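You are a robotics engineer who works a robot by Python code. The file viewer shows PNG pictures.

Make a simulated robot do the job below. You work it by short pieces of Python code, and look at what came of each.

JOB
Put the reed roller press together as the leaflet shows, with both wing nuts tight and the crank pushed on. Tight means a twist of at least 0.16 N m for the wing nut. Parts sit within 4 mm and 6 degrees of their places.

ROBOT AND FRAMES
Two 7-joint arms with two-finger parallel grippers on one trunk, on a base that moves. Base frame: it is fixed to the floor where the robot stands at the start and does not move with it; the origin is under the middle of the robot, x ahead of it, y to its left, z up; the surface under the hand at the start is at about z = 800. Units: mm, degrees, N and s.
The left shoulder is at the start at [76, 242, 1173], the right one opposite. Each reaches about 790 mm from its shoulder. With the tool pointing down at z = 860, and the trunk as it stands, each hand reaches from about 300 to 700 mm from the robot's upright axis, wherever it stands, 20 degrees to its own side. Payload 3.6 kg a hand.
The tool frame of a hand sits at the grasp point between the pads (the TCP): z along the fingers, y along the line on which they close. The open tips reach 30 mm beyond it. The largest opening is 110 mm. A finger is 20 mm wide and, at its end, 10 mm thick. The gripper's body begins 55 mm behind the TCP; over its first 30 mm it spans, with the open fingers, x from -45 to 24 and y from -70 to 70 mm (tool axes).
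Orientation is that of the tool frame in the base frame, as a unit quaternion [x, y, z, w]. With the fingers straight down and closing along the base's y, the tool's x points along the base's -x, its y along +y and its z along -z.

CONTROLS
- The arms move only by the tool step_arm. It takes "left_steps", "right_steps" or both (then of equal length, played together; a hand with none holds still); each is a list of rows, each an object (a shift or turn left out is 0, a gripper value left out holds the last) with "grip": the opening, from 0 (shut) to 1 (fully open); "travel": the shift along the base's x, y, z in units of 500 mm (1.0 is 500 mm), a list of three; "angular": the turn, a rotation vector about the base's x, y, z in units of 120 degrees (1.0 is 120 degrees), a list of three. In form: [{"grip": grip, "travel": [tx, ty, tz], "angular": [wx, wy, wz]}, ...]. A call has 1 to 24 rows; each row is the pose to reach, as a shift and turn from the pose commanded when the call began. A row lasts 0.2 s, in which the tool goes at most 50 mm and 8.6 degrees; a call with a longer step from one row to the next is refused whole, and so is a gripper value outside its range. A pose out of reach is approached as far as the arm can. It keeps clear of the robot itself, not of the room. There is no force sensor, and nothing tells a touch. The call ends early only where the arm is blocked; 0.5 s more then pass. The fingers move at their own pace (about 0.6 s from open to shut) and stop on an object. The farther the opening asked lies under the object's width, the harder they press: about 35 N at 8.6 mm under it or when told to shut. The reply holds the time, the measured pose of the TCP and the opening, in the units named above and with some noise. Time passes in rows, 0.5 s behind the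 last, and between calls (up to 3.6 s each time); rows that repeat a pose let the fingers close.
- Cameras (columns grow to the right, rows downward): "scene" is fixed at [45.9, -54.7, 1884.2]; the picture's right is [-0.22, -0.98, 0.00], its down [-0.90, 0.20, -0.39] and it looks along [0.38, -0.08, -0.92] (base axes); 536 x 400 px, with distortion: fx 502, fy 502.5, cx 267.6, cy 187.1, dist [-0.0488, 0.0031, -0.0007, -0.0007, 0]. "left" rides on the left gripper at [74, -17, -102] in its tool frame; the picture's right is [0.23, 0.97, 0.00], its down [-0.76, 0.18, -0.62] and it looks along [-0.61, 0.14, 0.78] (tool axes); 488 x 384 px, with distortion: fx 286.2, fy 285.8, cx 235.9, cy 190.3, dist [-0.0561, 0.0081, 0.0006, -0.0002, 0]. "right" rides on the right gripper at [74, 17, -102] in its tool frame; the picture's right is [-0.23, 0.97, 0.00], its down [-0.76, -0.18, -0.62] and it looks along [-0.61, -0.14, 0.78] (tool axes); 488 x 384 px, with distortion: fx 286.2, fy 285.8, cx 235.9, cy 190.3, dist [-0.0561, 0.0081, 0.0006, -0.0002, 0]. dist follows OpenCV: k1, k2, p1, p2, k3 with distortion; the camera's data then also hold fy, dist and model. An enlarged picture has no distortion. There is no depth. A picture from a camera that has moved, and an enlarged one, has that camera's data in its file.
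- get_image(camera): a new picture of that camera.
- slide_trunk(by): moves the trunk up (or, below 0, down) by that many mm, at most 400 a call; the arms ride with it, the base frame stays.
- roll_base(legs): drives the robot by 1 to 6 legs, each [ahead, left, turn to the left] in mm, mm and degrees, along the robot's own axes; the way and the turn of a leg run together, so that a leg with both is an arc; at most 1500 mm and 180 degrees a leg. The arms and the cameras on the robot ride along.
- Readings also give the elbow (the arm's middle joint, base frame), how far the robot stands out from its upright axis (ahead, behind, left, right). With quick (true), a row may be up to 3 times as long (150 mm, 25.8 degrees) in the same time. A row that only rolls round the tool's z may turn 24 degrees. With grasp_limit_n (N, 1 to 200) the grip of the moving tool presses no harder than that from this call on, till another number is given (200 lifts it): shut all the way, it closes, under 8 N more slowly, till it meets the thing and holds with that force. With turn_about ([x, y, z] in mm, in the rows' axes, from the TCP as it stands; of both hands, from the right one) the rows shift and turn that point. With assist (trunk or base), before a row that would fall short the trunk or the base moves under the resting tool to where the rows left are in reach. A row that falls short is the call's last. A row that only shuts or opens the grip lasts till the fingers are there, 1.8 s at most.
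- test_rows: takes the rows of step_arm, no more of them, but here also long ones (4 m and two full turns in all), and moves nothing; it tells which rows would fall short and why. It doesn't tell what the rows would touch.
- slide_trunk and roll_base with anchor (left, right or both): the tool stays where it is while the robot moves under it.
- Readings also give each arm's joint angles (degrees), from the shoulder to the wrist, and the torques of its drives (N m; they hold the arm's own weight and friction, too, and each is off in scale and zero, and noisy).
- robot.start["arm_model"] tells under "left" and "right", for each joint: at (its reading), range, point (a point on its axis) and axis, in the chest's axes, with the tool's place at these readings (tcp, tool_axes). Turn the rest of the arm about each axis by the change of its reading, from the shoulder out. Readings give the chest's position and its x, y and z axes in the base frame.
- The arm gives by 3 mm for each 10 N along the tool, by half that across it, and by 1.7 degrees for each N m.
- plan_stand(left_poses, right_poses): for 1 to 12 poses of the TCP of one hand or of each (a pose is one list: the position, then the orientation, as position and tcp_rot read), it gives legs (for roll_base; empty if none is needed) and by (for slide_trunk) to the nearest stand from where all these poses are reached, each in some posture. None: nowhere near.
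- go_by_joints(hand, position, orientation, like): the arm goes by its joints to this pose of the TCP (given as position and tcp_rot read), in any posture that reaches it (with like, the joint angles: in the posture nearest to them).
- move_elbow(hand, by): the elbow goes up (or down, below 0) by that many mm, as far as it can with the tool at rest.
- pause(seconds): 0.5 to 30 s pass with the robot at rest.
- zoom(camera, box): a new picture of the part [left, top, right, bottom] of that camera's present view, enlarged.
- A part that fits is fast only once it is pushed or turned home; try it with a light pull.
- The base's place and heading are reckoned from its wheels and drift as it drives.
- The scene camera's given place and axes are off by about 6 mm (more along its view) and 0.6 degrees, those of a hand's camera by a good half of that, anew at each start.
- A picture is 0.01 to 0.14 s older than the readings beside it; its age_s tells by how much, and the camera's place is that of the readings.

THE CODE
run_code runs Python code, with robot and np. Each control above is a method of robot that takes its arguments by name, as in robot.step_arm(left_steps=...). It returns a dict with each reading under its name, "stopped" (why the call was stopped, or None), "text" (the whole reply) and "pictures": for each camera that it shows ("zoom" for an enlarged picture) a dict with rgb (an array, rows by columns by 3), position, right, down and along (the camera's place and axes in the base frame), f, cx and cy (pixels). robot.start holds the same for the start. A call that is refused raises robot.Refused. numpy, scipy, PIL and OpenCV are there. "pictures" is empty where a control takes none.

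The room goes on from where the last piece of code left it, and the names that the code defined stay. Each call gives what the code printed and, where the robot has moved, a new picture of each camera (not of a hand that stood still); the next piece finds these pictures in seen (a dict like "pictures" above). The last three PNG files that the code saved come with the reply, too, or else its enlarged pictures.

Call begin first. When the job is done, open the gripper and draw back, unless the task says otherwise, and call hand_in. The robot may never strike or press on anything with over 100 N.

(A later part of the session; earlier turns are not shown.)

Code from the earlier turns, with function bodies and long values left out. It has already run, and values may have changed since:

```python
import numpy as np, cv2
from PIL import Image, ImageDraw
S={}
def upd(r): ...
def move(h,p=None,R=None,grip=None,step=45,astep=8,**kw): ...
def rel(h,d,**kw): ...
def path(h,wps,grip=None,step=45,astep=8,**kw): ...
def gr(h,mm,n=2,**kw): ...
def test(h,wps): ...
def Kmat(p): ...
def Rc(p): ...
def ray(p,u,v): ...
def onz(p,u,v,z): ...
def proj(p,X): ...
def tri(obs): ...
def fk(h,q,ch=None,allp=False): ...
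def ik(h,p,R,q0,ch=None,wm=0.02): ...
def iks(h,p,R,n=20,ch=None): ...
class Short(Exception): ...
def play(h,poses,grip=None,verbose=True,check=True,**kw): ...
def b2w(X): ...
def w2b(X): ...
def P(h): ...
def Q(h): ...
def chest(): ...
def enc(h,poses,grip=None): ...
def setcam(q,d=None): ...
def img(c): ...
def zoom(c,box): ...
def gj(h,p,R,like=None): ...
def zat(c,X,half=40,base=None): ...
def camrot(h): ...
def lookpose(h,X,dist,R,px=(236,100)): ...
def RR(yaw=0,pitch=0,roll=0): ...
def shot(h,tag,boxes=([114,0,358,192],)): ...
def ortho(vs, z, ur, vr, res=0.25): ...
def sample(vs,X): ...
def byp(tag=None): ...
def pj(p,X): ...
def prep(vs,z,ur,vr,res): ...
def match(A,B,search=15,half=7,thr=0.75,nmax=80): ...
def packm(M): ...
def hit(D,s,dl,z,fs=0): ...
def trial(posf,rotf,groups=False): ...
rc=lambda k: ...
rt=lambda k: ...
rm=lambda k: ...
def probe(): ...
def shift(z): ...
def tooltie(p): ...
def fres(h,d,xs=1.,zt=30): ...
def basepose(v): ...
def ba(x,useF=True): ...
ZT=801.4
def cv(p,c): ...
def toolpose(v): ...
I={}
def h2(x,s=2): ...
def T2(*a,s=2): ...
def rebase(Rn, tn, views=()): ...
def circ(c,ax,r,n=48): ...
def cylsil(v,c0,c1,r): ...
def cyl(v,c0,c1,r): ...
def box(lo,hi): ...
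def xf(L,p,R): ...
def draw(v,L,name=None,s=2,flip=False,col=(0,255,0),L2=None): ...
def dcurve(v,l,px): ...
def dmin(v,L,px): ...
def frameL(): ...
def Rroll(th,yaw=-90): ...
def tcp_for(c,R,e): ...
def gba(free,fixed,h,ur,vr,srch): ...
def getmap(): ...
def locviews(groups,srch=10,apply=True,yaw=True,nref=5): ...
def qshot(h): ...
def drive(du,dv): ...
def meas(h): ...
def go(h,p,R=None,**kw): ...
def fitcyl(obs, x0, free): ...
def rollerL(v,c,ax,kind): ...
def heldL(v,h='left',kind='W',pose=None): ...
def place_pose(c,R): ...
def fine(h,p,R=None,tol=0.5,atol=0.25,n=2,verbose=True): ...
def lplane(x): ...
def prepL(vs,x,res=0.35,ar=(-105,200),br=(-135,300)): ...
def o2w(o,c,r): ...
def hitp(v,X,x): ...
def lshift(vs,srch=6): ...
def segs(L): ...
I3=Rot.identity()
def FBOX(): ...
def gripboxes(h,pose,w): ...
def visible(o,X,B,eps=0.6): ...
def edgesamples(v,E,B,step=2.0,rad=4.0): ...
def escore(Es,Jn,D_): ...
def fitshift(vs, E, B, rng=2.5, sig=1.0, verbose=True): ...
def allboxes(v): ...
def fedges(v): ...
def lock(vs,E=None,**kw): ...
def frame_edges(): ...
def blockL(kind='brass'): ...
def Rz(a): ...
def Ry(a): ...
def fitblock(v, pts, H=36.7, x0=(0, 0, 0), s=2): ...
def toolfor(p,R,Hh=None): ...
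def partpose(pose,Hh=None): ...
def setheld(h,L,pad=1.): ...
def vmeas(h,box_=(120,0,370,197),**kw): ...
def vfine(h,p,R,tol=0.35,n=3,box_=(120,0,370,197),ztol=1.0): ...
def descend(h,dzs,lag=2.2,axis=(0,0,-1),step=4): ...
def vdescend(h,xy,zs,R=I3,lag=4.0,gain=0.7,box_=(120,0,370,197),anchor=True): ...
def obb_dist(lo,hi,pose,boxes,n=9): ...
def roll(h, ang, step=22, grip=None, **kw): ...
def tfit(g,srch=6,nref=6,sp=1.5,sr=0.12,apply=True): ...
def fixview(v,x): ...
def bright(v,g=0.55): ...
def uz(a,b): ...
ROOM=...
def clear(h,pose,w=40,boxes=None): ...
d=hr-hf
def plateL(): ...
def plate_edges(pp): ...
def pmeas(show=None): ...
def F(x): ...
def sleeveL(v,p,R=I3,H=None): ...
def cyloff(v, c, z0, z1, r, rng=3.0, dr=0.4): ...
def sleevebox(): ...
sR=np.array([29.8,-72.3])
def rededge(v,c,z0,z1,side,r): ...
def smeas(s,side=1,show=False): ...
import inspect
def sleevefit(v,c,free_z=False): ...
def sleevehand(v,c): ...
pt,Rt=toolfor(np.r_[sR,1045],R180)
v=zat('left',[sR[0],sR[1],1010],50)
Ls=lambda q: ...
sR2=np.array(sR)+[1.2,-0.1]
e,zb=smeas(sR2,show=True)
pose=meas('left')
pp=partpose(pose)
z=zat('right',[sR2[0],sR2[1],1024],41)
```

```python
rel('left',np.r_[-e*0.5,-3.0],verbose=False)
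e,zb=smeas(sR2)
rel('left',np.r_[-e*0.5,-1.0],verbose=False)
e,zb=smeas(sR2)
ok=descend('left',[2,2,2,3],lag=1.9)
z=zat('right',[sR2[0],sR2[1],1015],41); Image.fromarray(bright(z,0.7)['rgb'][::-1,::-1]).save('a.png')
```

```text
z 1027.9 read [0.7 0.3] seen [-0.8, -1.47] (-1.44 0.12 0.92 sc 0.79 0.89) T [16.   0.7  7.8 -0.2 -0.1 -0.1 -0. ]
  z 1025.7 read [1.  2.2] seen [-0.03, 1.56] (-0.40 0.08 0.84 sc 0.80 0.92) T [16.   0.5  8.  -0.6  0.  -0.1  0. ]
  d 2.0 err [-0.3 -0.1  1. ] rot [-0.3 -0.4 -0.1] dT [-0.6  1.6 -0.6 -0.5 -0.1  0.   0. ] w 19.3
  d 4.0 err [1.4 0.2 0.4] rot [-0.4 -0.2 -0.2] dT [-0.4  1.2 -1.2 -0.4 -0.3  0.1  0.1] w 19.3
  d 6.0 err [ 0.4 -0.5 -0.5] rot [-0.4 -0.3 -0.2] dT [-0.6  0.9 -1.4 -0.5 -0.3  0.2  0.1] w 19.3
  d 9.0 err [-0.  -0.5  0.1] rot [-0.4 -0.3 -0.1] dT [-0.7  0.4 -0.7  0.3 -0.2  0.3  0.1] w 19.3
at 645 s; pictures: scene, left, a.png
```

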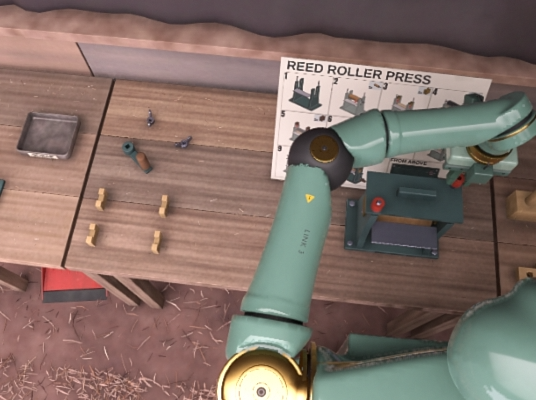

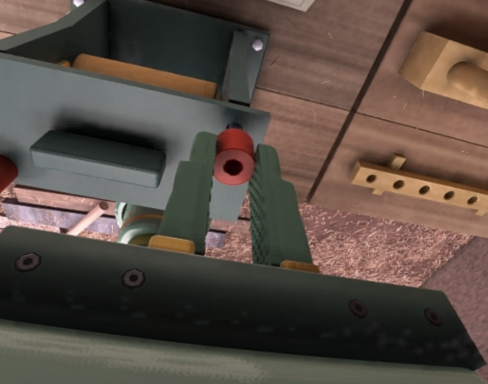

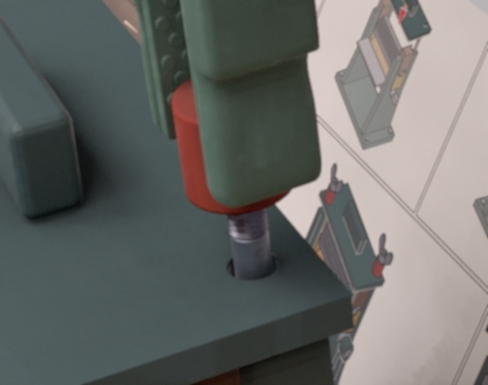

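```python
rel('left',[0,-0.7,0],verbose=False)
ok=descend('left',[5,5,4,3],lag=2.0)
pp=partpose(meas('left'));print(pp[0],ok)
z=zat('right',[sR2[0],sR2[1],1008],41); Image.fromarray(bright(z,0.7)['rgb'][::-1,::-1]).save('a.png')
```

```text
d 5.0 err [0.3 1.1 1.2] rot [-0.  0. -0.] dT [-0.4 -0.  -0.8  0.2 -0.1 -0.1  0. ] w 19.3
  d 10.0 err [ 0.6 -0.2  1.4] rot [ 0.2 -0.  -0.1] dT [ 0.3 -1.   0.5  0.3  0.1 -0.3  0.1] w 19.3
  d 14.0 err [0.6 0.1 1.2] rot [ 0.1 -0.  -0. ] dT [-0.  -0.5  0.1  0.2  0.  -0.2  0. ] w 19.5
  d 17.0 err [0.3 1.1 0.7] rot [ 0.   0.  -0.1] dT [-0.2  0.  -0.9 -0.  -0.2 -0.1 -0. ] w 19.5
[  32.4  -69.8 1000.5] True
at 650 s; pictures: scene, left, a.png
```

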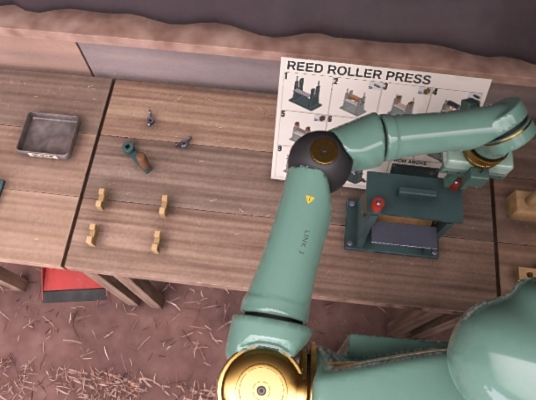

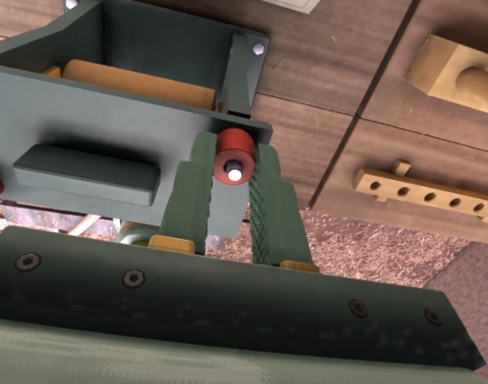

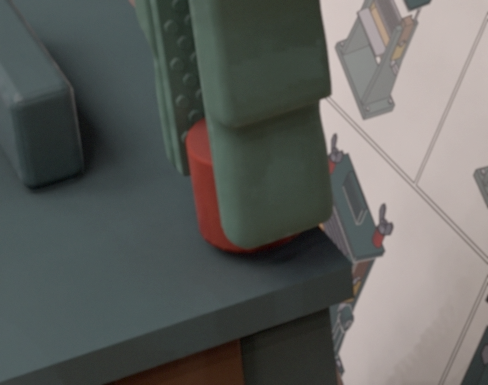

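```python
ok=descend('left',[2.2],lag=2.0)
gr('left',34,n=3)
rel('left',[0,0,60],step=20)
upd(robot.pause(seconds=0.6))
z=zat('right',[sR2[0],sR2[1],1010],41); v=zat('left',[sR2[0],sR2[1],1010],50)
Image.fromarray(np.hstack([v['rgb'],bright(z,0.7)['rgb'][::-1,::-1]])).save('a.png')
# close look at the square end while the right camera is here
z=zat('right',[0,-100,900],41); I['sq1']=z; Image.fromarray(cv2.resize(bright(z,0.7)['rgb'][::-1,::-1],None,fx=2,fy=2)).save('b.png')
```

```text
d 2.2 err [ 0.5 -1.1  0.2] rot [ 0.1 -0.  -0. ] dT [ 0.1 -0.7 -0.3  0.   0.   0.   0. ] w 19.5
left pos [  32.5  -71.2 1035. ] err [-0.1  1.  -1.5] rot err [-0.3 -0.3 -0.1] w 34.5 J [ 100.3   -4.1  -92.3   73.1 -120.3  107.1   42.1]
left pos [  32.   -69.3 1092.5] err [-0.5  2.8 -4. ] rot err [-0.4 -0.3 -0.1] w 34.5 J [ 107.1   -4.5  -90.4   71.5 -116.8  112.    38.6]
at 654 s; pictures: scene, left, a.png, b.png
```

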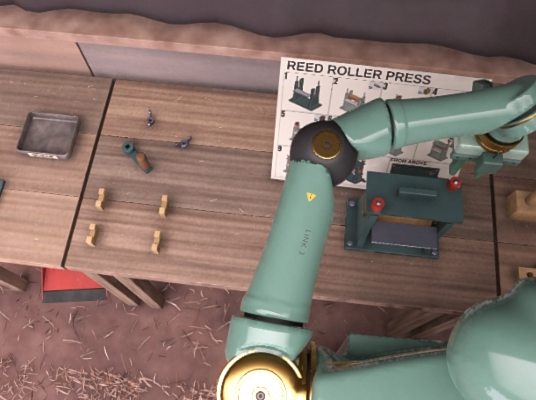

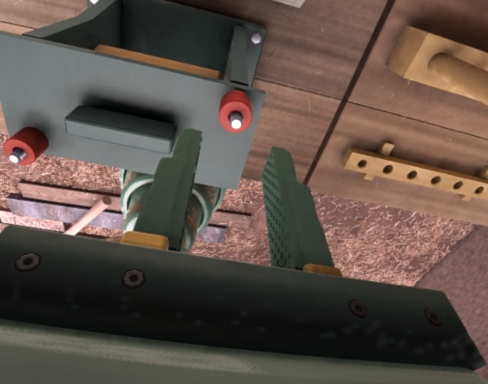

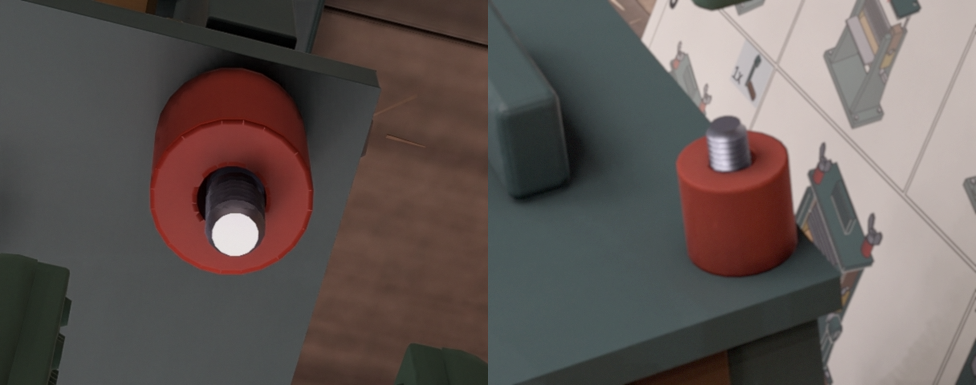

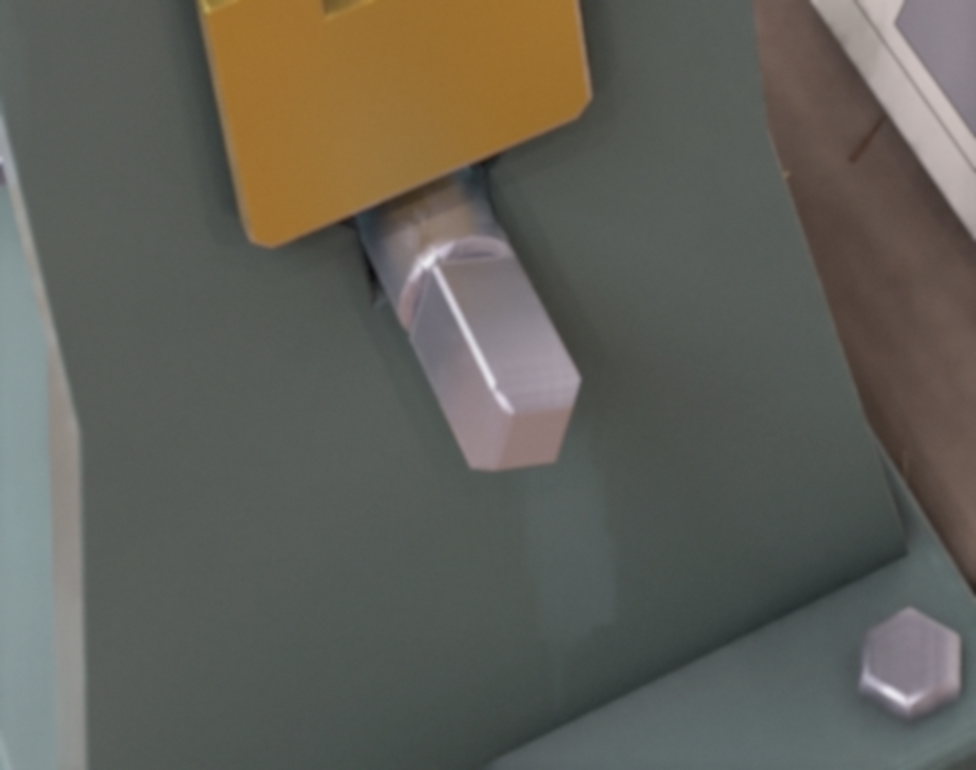

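```python
move('right',(-110,-240,1165),RR(85,20))
path('left',[((-20,20,1110),RR(180)),((-60,200,1110),RR(135)),((-40,260,1100),RR(90))],grip=45/110)
drive(0,320)
drive(52,0)
ga,gb=qshot('left'),qshot('right'); locviews([ga,gb])
print('base',b2w(np.r_[S['robot x, y, heading'][:2],0]), meas('left')[0], meas('right')[0])
Image.fromarray(cv2.resize(I['w1b']['rgb'],None,fx=2,fy=2)).save('a.png')
```

```text
right pos [-110.2 -241.2 1166.1] err [-0.2 -1.2  1.1] rot err [-0.1 -0.3 -0. ] w 109.7 J [101.1  76.1 -64.  133.4 -97.1 112.1 122.3]
left pos [ -40.2  259.4 1100.3] err [-0.2 -0.6  0.3] rot err [-0.1  0.4 -0.2] w 44.2 J [ 118.9   57.9 -100.6  121.6 -111.6  110.6  -64.2]
base [-436.6  330.2    0. ] -18.5
base [-379.7  334.8    0. ] -17.9
matches 33 median shift [-1.44, -8.37, 0.0]
matches 56 median shift [-1.74, -5.57, 0.0]
fix [-1.58, -5.87, 0.04] at [ 53.3 479.1 801.4] inl 19 / 89 med 1.61
base [-381.1  328.7    0. ] [   8.1  584.1 1098.9] [ -55.    82.3 1166.8]
at 666 s; pictures: scene, right, left, a.png
```

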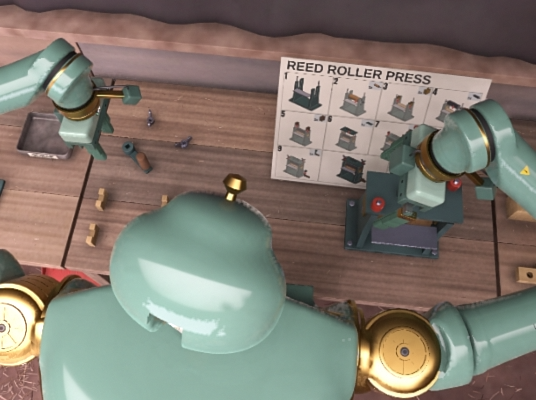

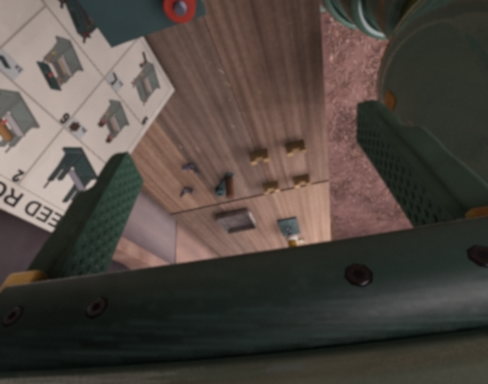

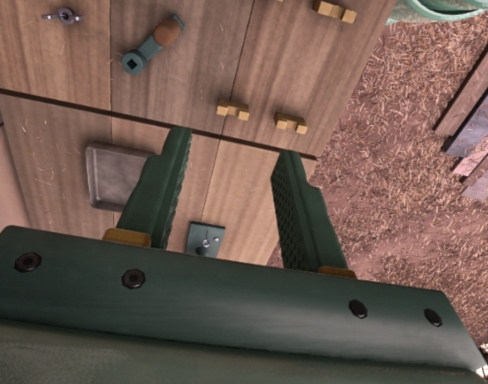

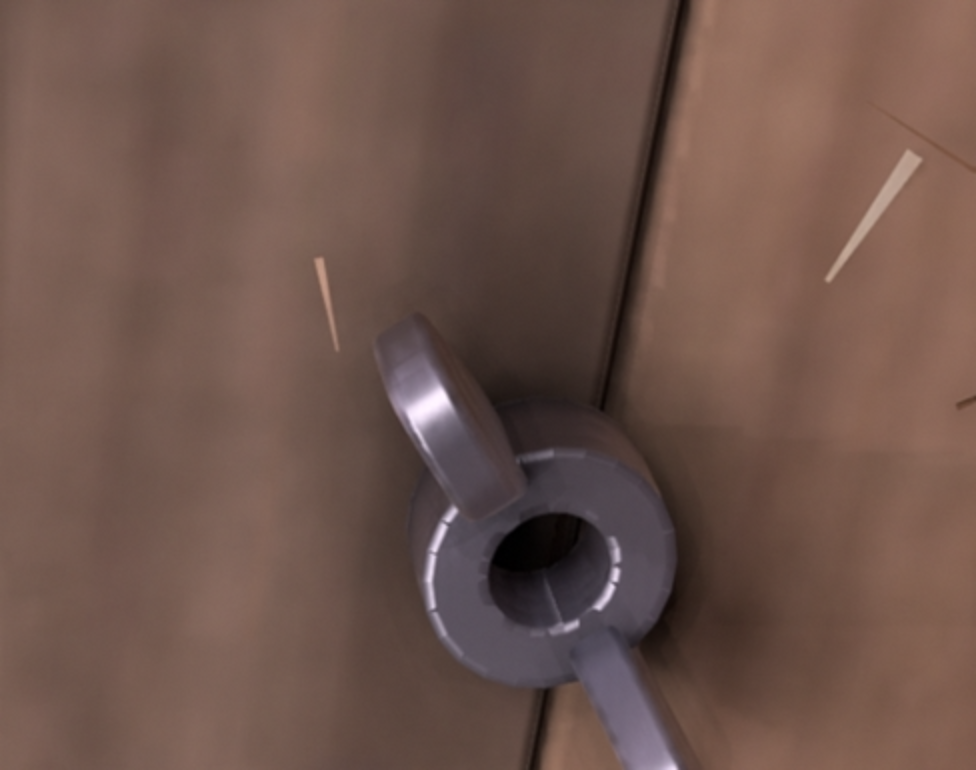

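```python
am=robot.start['arm_model']['left']
tcp=np.array(am['tcp']) if 'tcp' in am else None
print(am.keys() if isinstance(am,dict) else type(am))
print(am)
print(ROOM)
print(test('left',[((60,600,1050),RR(45)),((130,605,960),RR(0))]))
```

```text
dict_keys(['at', 'range', 'point', 'axis', 'slides', 'tcp', 'tool_axes'])
{'at': [135.08, 25.58, -99.2, 92.1, 162.27, -117.98, 105.38], 'range': [[-66.0, 170.0], [-23.0, 147.0], [-147.0, 147.0], [2.0, 144.0], [-164.0, 164.0], [-164.0, 164.0], [-172.0, 172.0]], 'point': [[19.4, 173.8, 0.2], [19.4, 241.8, 0.2], [79.0, 282.2, 60.0], [230.1, 350.6, 205.0], [285.0, 278.7, 239.1], [361.5, 101.4, 271.6], [370.2, 101.4, 217.3]], 'axis': [[0.0, -1.0, 0.0001], [-0.7084, 0.0001, 0.7058], [-0.6366, -0.4318, -0.639], [0.6506, 0.1441, -0.7456], [-0.3904, 0.9056, -0.1656], [-0.9037, 0.2289, 0.362], [-0.1579, 0.0003, 0.9875]], 'slides': [False, False, False, False, False, False, False], 'tcp': [391.5, 101.3, 84.0], 'tool_axes': [[-0.9875, -0.0011, -0.1579], [-0.001, 1.0, -0.0004], [0.1579, -0.0003, -0.9875]]}
[(array([142.5,   0. , 900. ]), Rotation.from_matrix(array([[ 0.9,  0. ,  0.5],
                            [-0. ,  1. , -0. ],
                            [-0.5, -0. ,  0.9]])), array([   0., -137., -112.]), array([ 60., 300., 200.])), (array([0., 0., 0.]), Rotation.from_matrix(array([[1., 0., 0.],
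                            [0., 1., 0.],
                            [0., 0., 1.]])), array([ 275., -800.,  985.]), array([ 400., 1200., 1025.])), (array([0., 0., 0.]), Rotation.from_matrix(array([[1., 0., 0.],
                            [0., 1., 0.],
                            [0., 0., 1.]])), array([ 335., -800.,    0.]), array([ 400., 1200., 2000.])), (array([0., 0., 0.]), Rotation.from_matrix(array([[1., 0., 0.],
                            [0., 1., 0.],
                            [0., 0., 1.]])), array([  55., -800.,  800.]), array([ 105., -275., 1110.]))]
every row is in reach
{'stopped': None, 'text': 'every row is in reach', 'every row is in reach': '', 'pictures': {}}
at 666 s; pictures: scene
```

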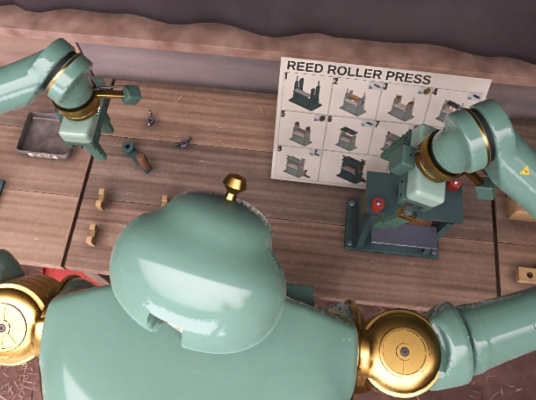

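```python
path('left',[((60,600,1050),RR(45)),((140,605,960),RR(0))])
upd(robot.pause(seconds=0.8))
v=zat('left',[210,612,812],50); I['w2a']=v
Image.fromarray(cv2.resize(v['rgb'],None,fx=2,fy=2)).save('a.png')
s=zoom('scene',[0,0,268,200]); 
draw(s,[np.array([[278,vv,1015] for vv in np.linspace(350,800,20)]),np.array([[278,vv,993] for vv in np.linspace(350,800,20)])],'b.png',s=2)
```

```text
left pos [139.9 603.7 960.5] err [-0.1 -1.3  0.5] rot err [-0.1 -0.  -0.1] w 44.2 J [ 104.    42.8 -111.8   88.6 -109.5   86.8 -163.2]
at 670 s; pictures: scene, left, a.png, b.png
```

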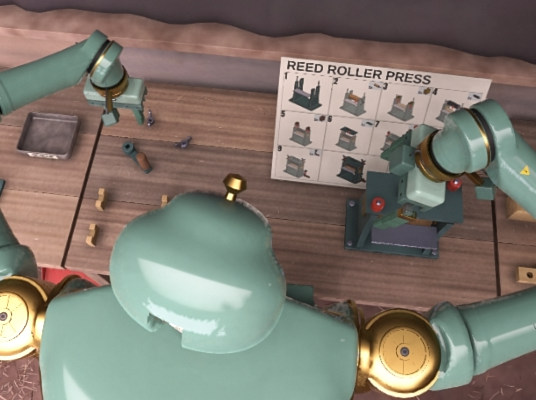

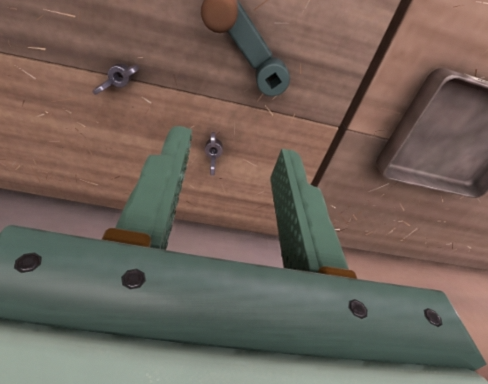

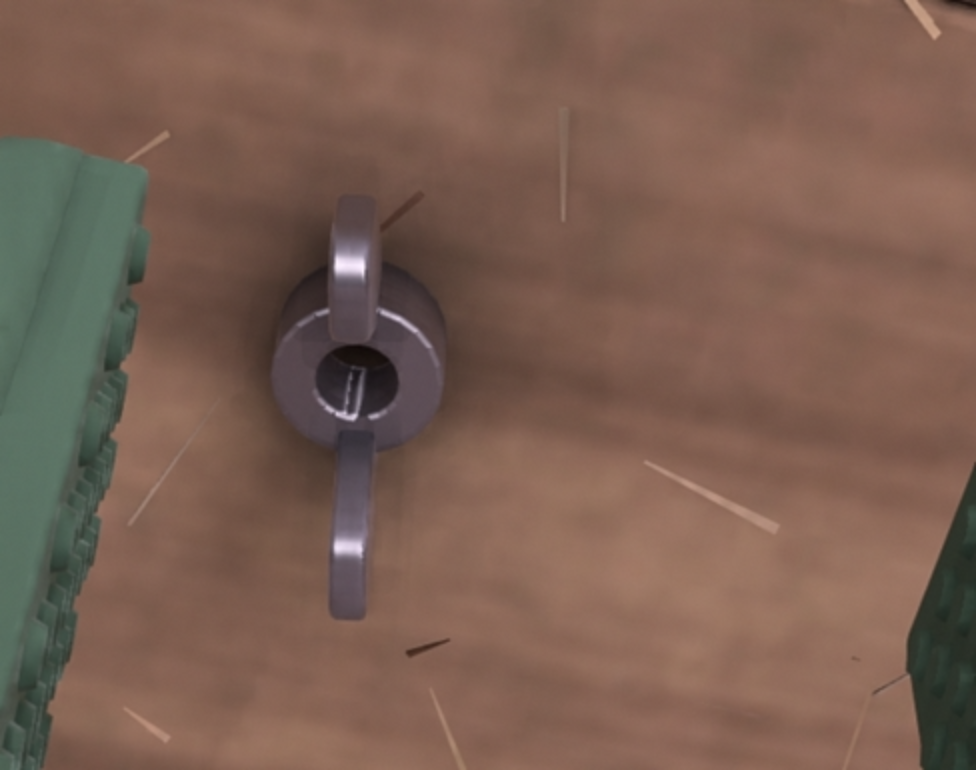

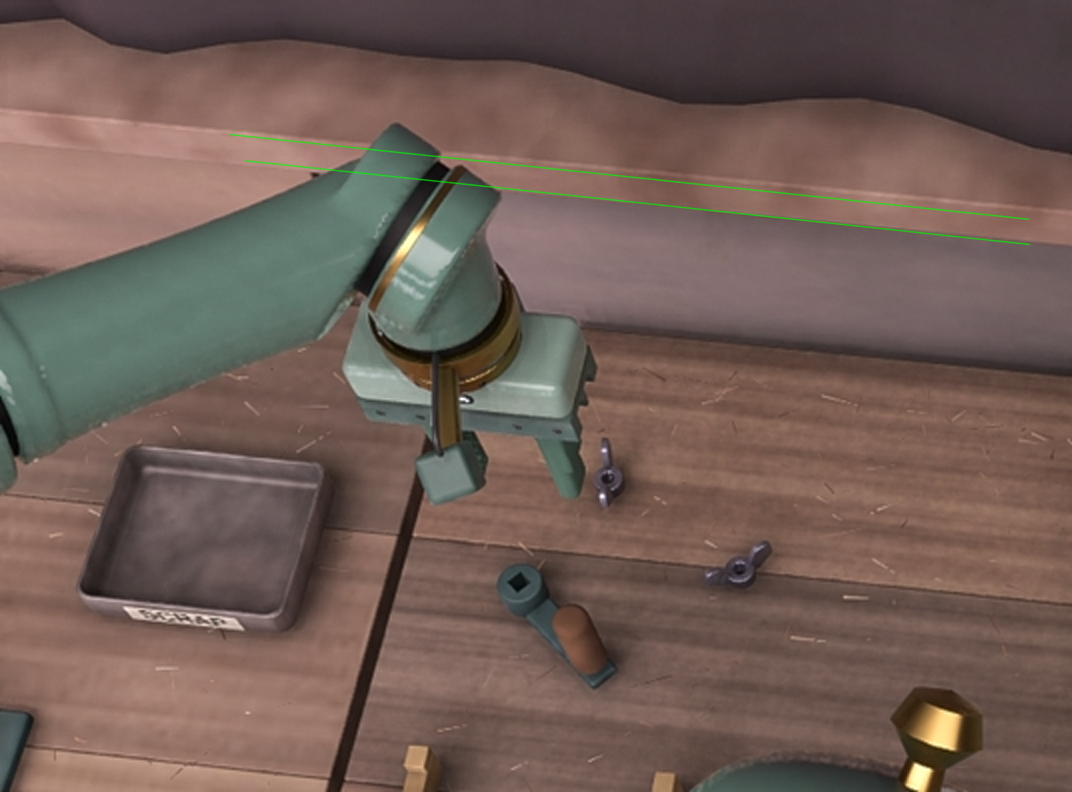

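```python
v=I['w2a']
def nutL(v,p,R=I3,yaw=0,rh=9.0,hh=11.0,ri=4.1):
    p=np.array(p,float); ax=R.apply([0,0,1.]); top=p+ax*hh
    L=cyl(v,p,top,rh)+[circ(top,ax,ri)]
    for s in (1,-1):
        for t in (-2,2):
            L.append(p+(R*Rz(yaw)).apply(np.array([[s*5.5,t,hh],[s*13,t,hh+12],[s*22,t,hh+12],[s*22,t,hh+5],[s*9,t,2]])))
    return L
c=onz(v,357/2,381/2,ZT+11); print(c)
a=onz(v,355/2,195/2,ZT+20); b=onz(v,348/2,618/2,ZT+20); print(a,b,np.degrees(np.arctan2(*(b-a)[1::-1])),np.linalg.norm(b-a))
print('dia',np.linalg.norm(onz(v,136,190,ZT+11)-onz(v,222.5,190,ZT+11)),'hole',np.linalg.norm(onz(v,158,190,ZT+11)-onz(v,199,190,ZT+11)))
draw(v,nutL(v,np.r_[c[:2],ZT],I3,np.degrees(np.arctan2(*(b-a)[1::-1]))),'a.png')
I['c1']=zat('left',[105,625,830],70); Image.fromarray(cv2.resize(I['c1']['rgb'],None,fx=2,fy=2)).save('b.png')
I['w1c']=zat('left',[152,508,812],50)
p=lookpose('left',[125,635,825],230,RR(100,12)); print(p, test('left',[((100,560,980),RR(50)),(p,RR(100,12))]))
```

```text
[212.  598.7 812.4]
[186.7 594.3 821.4] [235.2 602.7 821.4] 9.8653492070374 49.219851613225025
dia 17.780133242276506 hole 8.42764844576877
every row is in reach
[131.6 606.5 934.2] {'stopped': None, 'text': 'every row is in reach', 'every row is in reach': '', 'pictures': {}}
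at 670 s; pictures: scene, a.png, b.png
```

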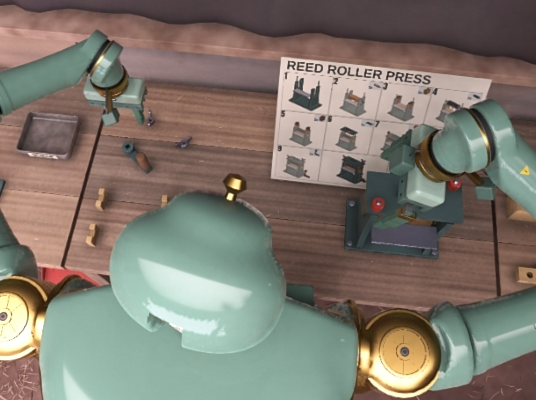

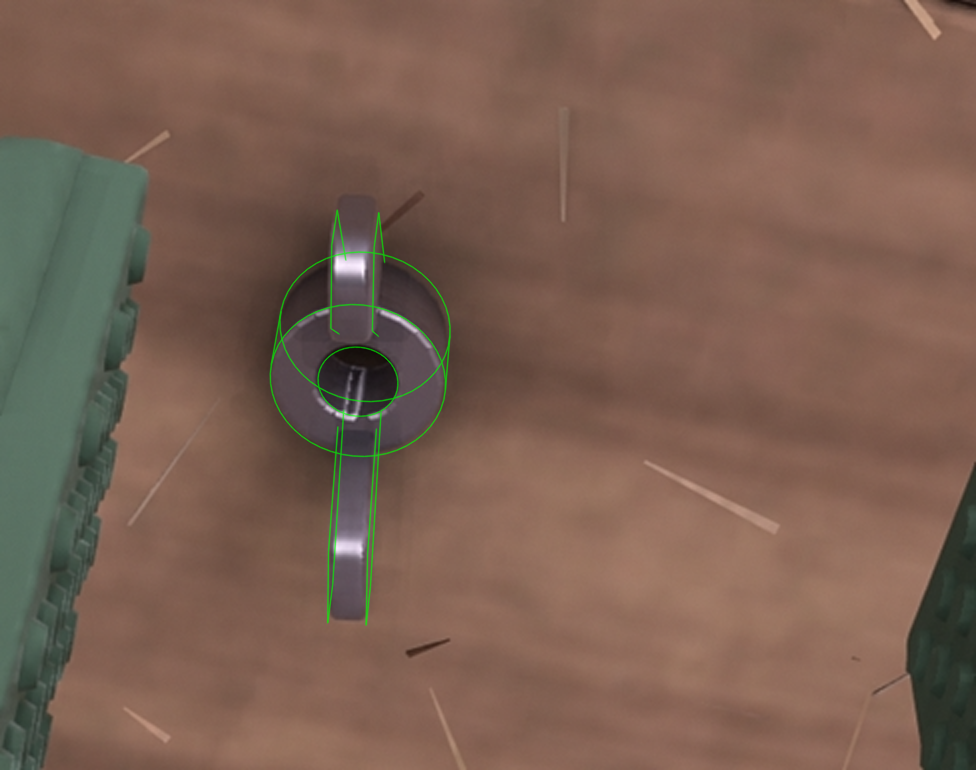

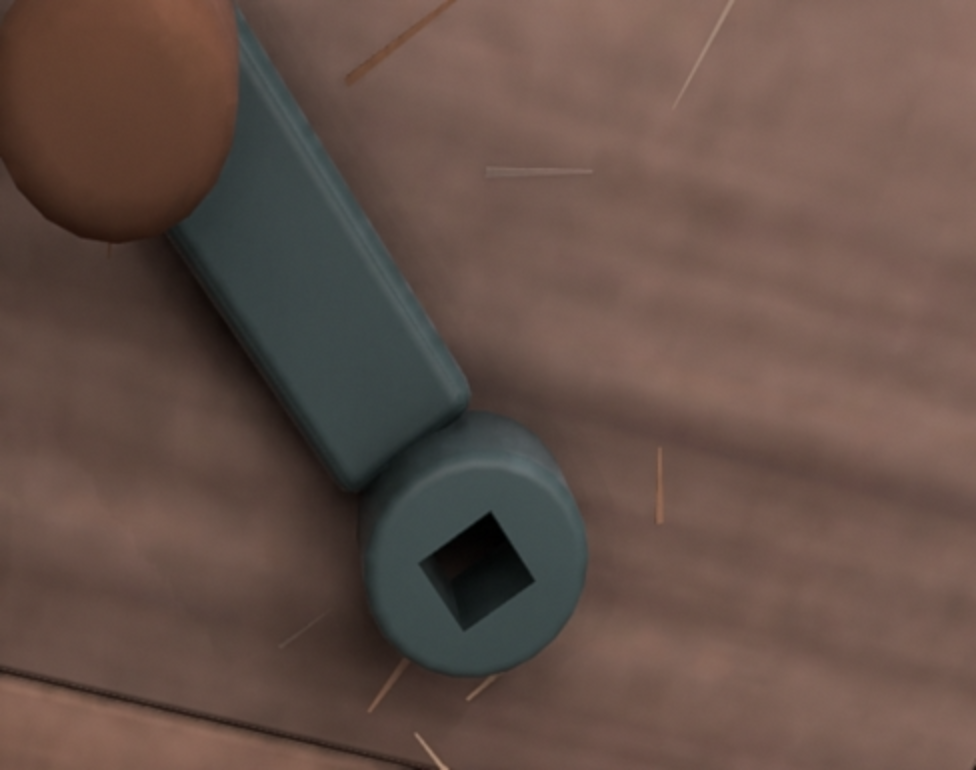

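```python
R=RR(110,22); p=lookpose('left',[125,625,825],270,R,px=(236,90)); print(p, clear('left',(p,R),45))
path('left',[((120,560,980),RR(50,5)),(p,R)],grip=1.0)
upd(robot.pause(seconds=0.8))
I['c2']=zat('left',[105,620,835],75); I['w2b']=zat('left',[212,599,812],50)
Image.fromarray(cv2.resize(I['c2']['rgb'],None,fx=2,fy=2)).save('a.png');draw(I['w2b'],nutL(I['w2b'],[212,598.7,ZT],I3,9.9,rh=8.8),'b.png')
```

```text
[151.2 561.6 962.5] {'rail': 39.8, 'motor': 79.5, 'body': 34.3, 'cam': 47.9, 'fing': 134.7, 'fing2': 79.3, 'wrist': 56.7}
left pos [151.5 562.7 963.4] err [0.2 1.  0.9] rot err [0.2 0.1 0.3] w 110.0 J [ 101.5   23.5 -112.2   74.6 -125.6  112.6  -58.4]
at 674 s; pictures: scene, left, a.png, b.png
```

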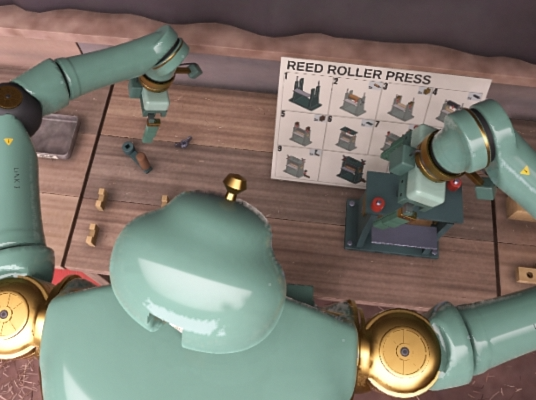

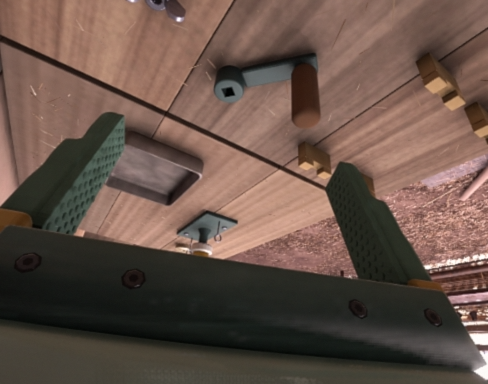

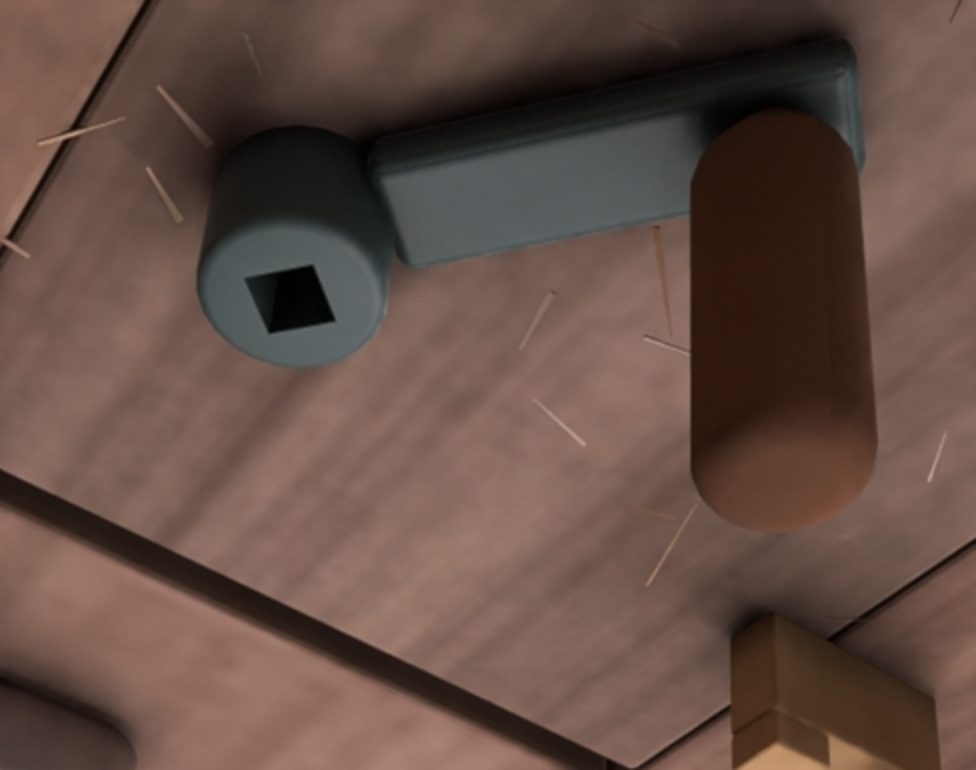

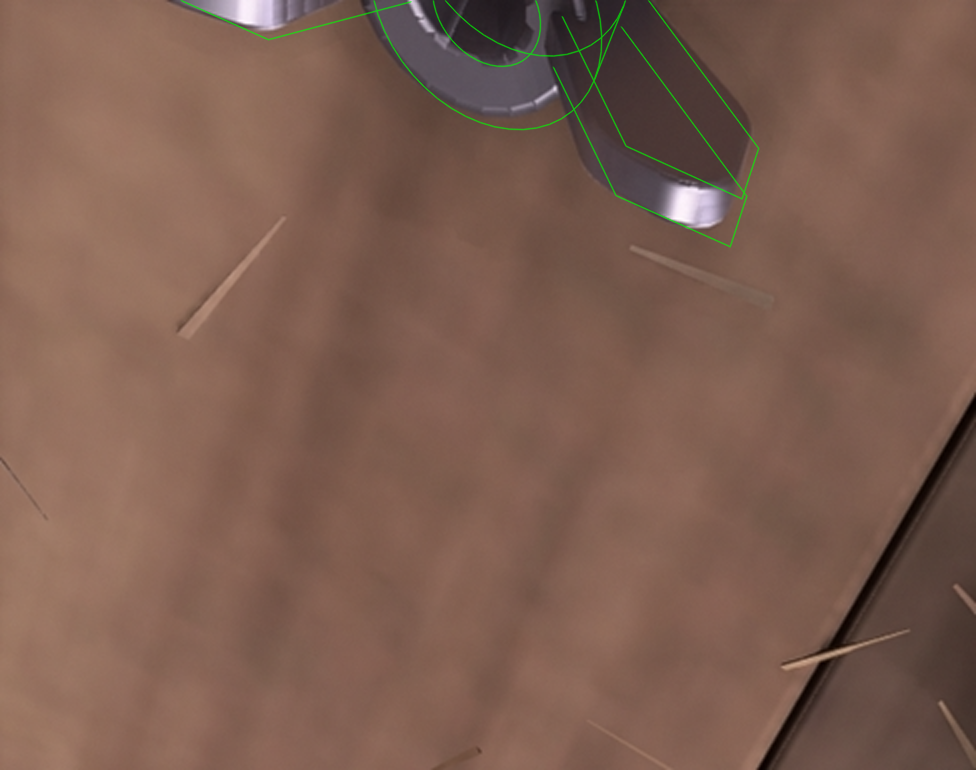

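```python
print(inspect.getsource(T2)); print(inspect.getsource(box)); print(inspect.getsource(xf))
pairs=[((418,563),(314,264)),((492,511),(335,321)),((536,581),(270,334)),((465,631),(244,279))]
C4=[]
for a,b in pairs:
    r=T2(('c1',*a),('c2',*b)); print(r); C4.append(r[0] if isinstance(r,tuple) else r)
C4=np.array(C4); print(C4.mean(0),[np.linalg.norm(C4[i]-C4[(i+1)%4]).round(2) for i in range(4)])
d=(C4[0]+C4[1]-C4[2]-C4[3]); print(np.degrees(np.arctan2(d[1],d[0])))
```

```text
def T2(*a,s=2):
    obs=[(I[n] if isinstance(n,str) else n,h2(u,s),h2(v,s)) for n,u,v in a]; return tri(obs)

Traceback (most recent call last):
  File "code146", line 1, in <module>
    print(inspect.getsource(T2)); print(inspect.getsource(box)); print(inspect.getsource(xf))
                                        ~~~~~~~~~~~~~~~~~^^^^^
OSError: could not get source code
at 674 s; pictures: none, as the robot has not moved
```

```python
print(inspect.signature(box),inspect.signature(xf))
pairs=[((418,563),(314,264)),((492,511),(335,321)),((536,581),(270,334)),((465,631),(244,279))]
C4=[]
for a,b in pairs:
    r=T2(('c1',*a),('c2',*b)); print(r); C4.append(r[0] if isinstance(r,tuple) else r)
C4=np.array(C4); print(C4.mean(0),[np.linalg.norm(C4[i]-C4[(i+1)%4]).round(2) for i in range(4)])
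d=(C4[0]+C4[1]-C4[2]-C4[3]); cyaw=np.degrees(np.arctan2(d[1],d[0]));print(cyaw)
def boxL(lo,hi):
    x0,y0,z0=lo;x1,y1,z1=hi
    L=[np.array([[x0,y0,z],[x1,y0,z],[x1,y1,z],[x0,y1,z],[x0,y0,z]],float) for z in (z0,z1)]
    return L+[np.array([[x,y,z0],[x,y,z1]],float) for x in (x0,x1) for y in (y0,y1)]
CK=dict(r=13.5,h=20,sq=5.4,a0=13,a1=80,aw=9.5,ah=8,hx=68,hr=11,hz=62)
def crankL(v,p,R,K=None):
    K=K or CK; p=np.array(p,float); T=lambda X:p+R.apply(X)
    L=cyl(v,p,T([0,0,K['h']]),K['r'])+[T(x) for x in boxL((-K['sq'],-K['sq'],0),(K['sq'],K['sq'],K['h']))[:2]]+[T(x) for x in boxL((K['a0'],-K['aw'],0),(K['a1'],K['aw'],K['ah']))]
    return L+cyl(v,T([K['hx'],0,K['ah']]),T([K['hx'],0,K['hz']]),K['hr'])
CK['h']=C4.mean(0)[2]-ZT
cp=np.r_[C4.mean(0)[:2],ZT]
draw(I['c1'],crankL(I['c1'],cp,Rz(cyaw)),'a.png');draw(I['c2'],crankL(I['c2'],cp,Rz(cyaw)),'b.png')
```

```text
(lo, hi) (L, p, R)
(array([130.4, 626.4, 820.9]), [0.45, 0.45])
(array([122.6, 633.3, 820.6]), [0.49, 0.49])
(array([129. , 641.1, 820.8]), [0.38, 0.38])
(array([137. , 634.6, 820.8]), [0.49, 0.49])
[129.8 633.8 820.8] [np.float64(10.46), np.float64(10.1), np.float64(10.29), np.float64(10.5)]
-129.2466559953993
at 674 s; pictures: a.png, b.png
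```

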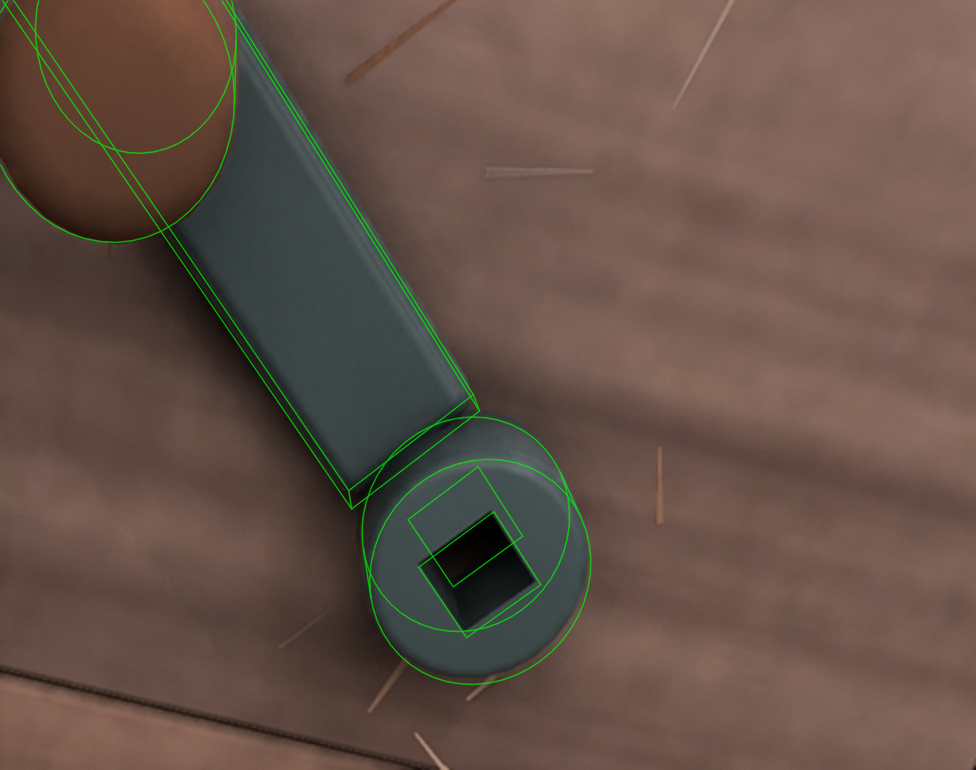

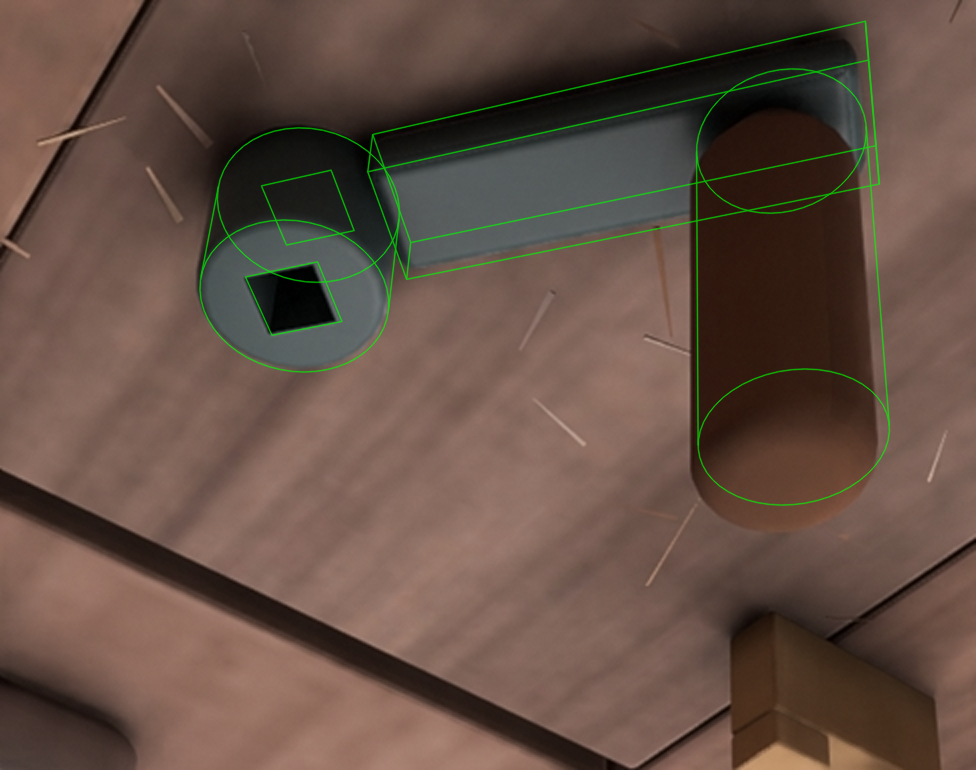

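```python
CK.update(r=13.4,h=19.6,sq=5.2,a1=78,aw=9,hx=67,hr=10.7,hz=66)
cp=np.array([129.8,633.8,ZT])
Rn=RR(10,10); zt=Rn.apply([0,0,1.]); w2=np.array([212,598.7,ZT])
pg=w2+[0.5,0,4.0]-30*zt; print(pg)
path('left',[((130,570,985),RR(60,10)),((160,590,960),Rn),(pg+[-10,0,60],Rn),(pg+[0,0,35],Rn)],grip=36/110)
fine('left',pg+[0,0,35],Rn,n=1)
v=zat('left',w2+[0,0,8],40); I['w2c']=v
draw(v,nutL(v,w2,I3,9.9,rh=8.8,hh=10),'a.png')
s=zoom('scene',[40,0,241,150]); Image.fromarray(cv2.resize(s['rgb'],None,fx=1.5,fy=1.5)).save('b.png')
```

```text
[207.4 597.8 834.9]
left pos [204.2 597.6 871.1] err [-3.2 -0.2  1.2] rot err [ 0.1  0.4 -0.2] w 35.8 J [  91.7   32.8 -111.8   70.6 -113.2   69.1 -149.3]
left fine [208.9 598.9 868.9] left err [ 1.5  1.1 -1.1] [-0.23, -0.33, -0.12] n 1 w 35.8
at 680 s; pictures: scene, left, a.png, b.png
```

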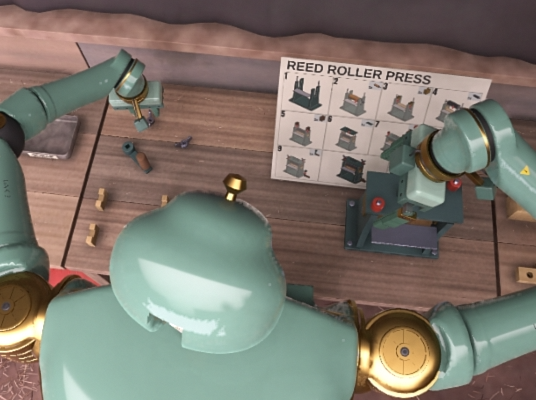

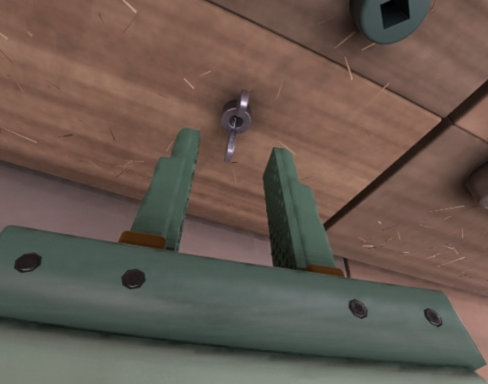

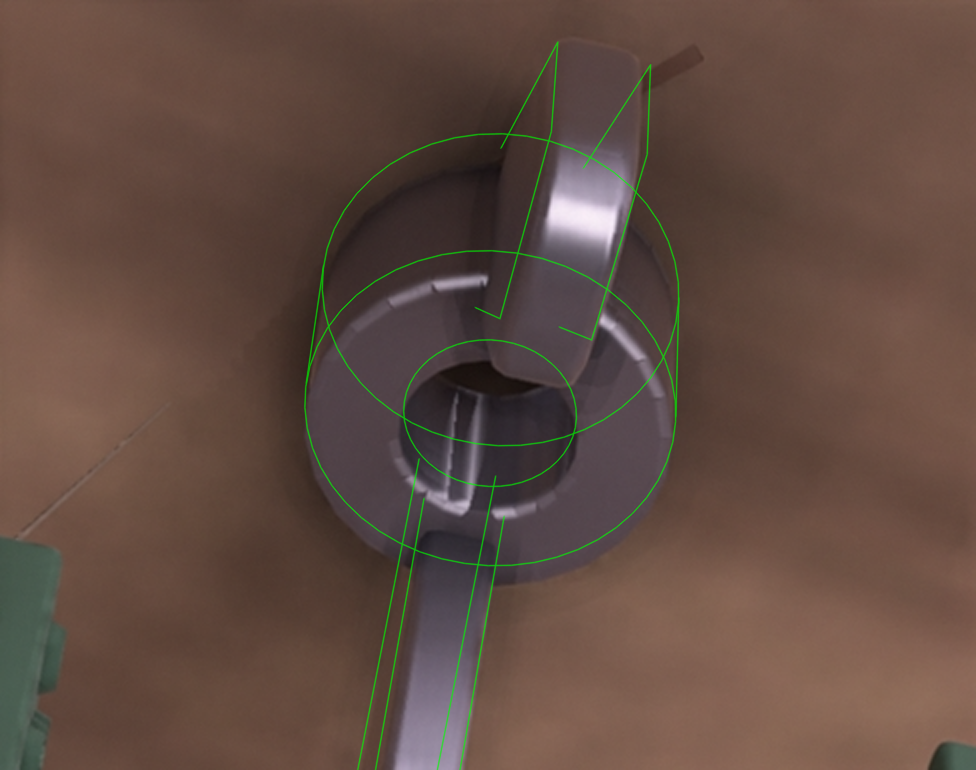

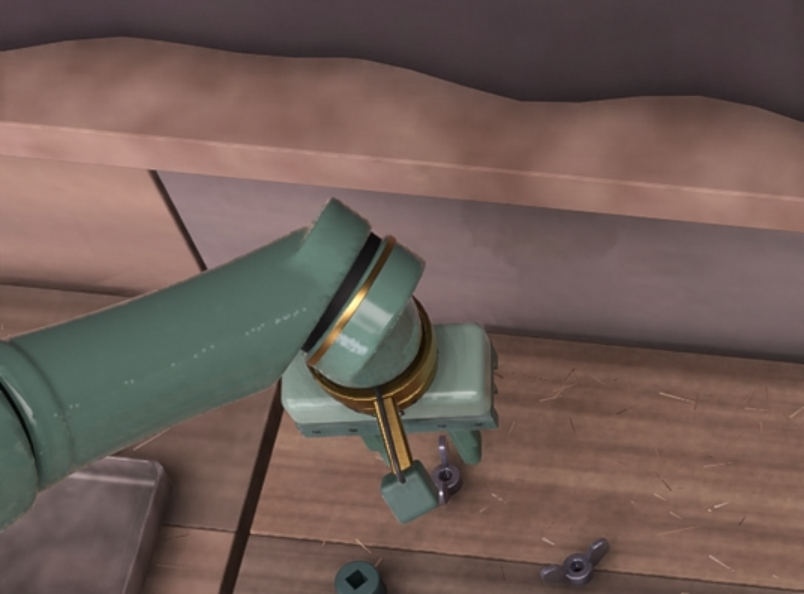

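```python
w2=np.array([213.2,598.7,ZT]); pg=w2+[0.5,0,4.0]-30*zt
move('left',pg+[0,0,6],Rn,step=15,verbose=False); fine('left',pg+[0,0,0.5],Rn,n=2)
v=zat('left',w2+[0,0,8],45); draw(v,nutL(v,w2,I3,9.9,rh=8.8,hh=10),'a.png',s=1)
gr('left',22,n=2); gr('left',0,n=3)
pose=meas('left'); H2={'p':pose[1].inv().apply(w2-pose[0]),'R':pose[1].inv()*Rz(9.9)}; print(H2['p'])
rel('left',[-8,0,35],step=15); upd(robot.pause(seconds=0.5))
pose=meas('left'); pp=partpose(pose,H2); v=zat('left',pp[0]+[0,0,8],45); draw(v,nutL(v,pp[0],pp[1],0,rh=8.8,hh=10),'b.png',s=2)
```

```text
left fine [208.9 598.3 834. ] left err [ 0.3  0.5 -1.4] [-0.05, -0.1, -0.28] n 2 w 35.8
left pos [208.7 598.  833.2] err [-0.1 -0.3 -0.8] rot err [-0.1  0.  -0.1] w 21.9 J [  86.8   30.1 -111.1   64.4 -112.7   64.9 -150.2]
left pos [208.5 597.7 833.1] err [-0.4 -0.6 -0.9] rot err [-0.1  0.  -0.1] w 16.9 J [  86.8   30.1 -111.1   64.4 -112.7   64.9 -150.2]
[ 1.2 -0.2 32.5]
left pos [200.4 597.1 865.7] err [-0.5 -1.3 -3.3] rot err [-0.1  0.  -0.1] w 16.9 J [  91.4   33.5 -111.9   72.  -113.9   68.2 -148. ]
at 688 s; pictures: scene, left, a.png, b.png
```

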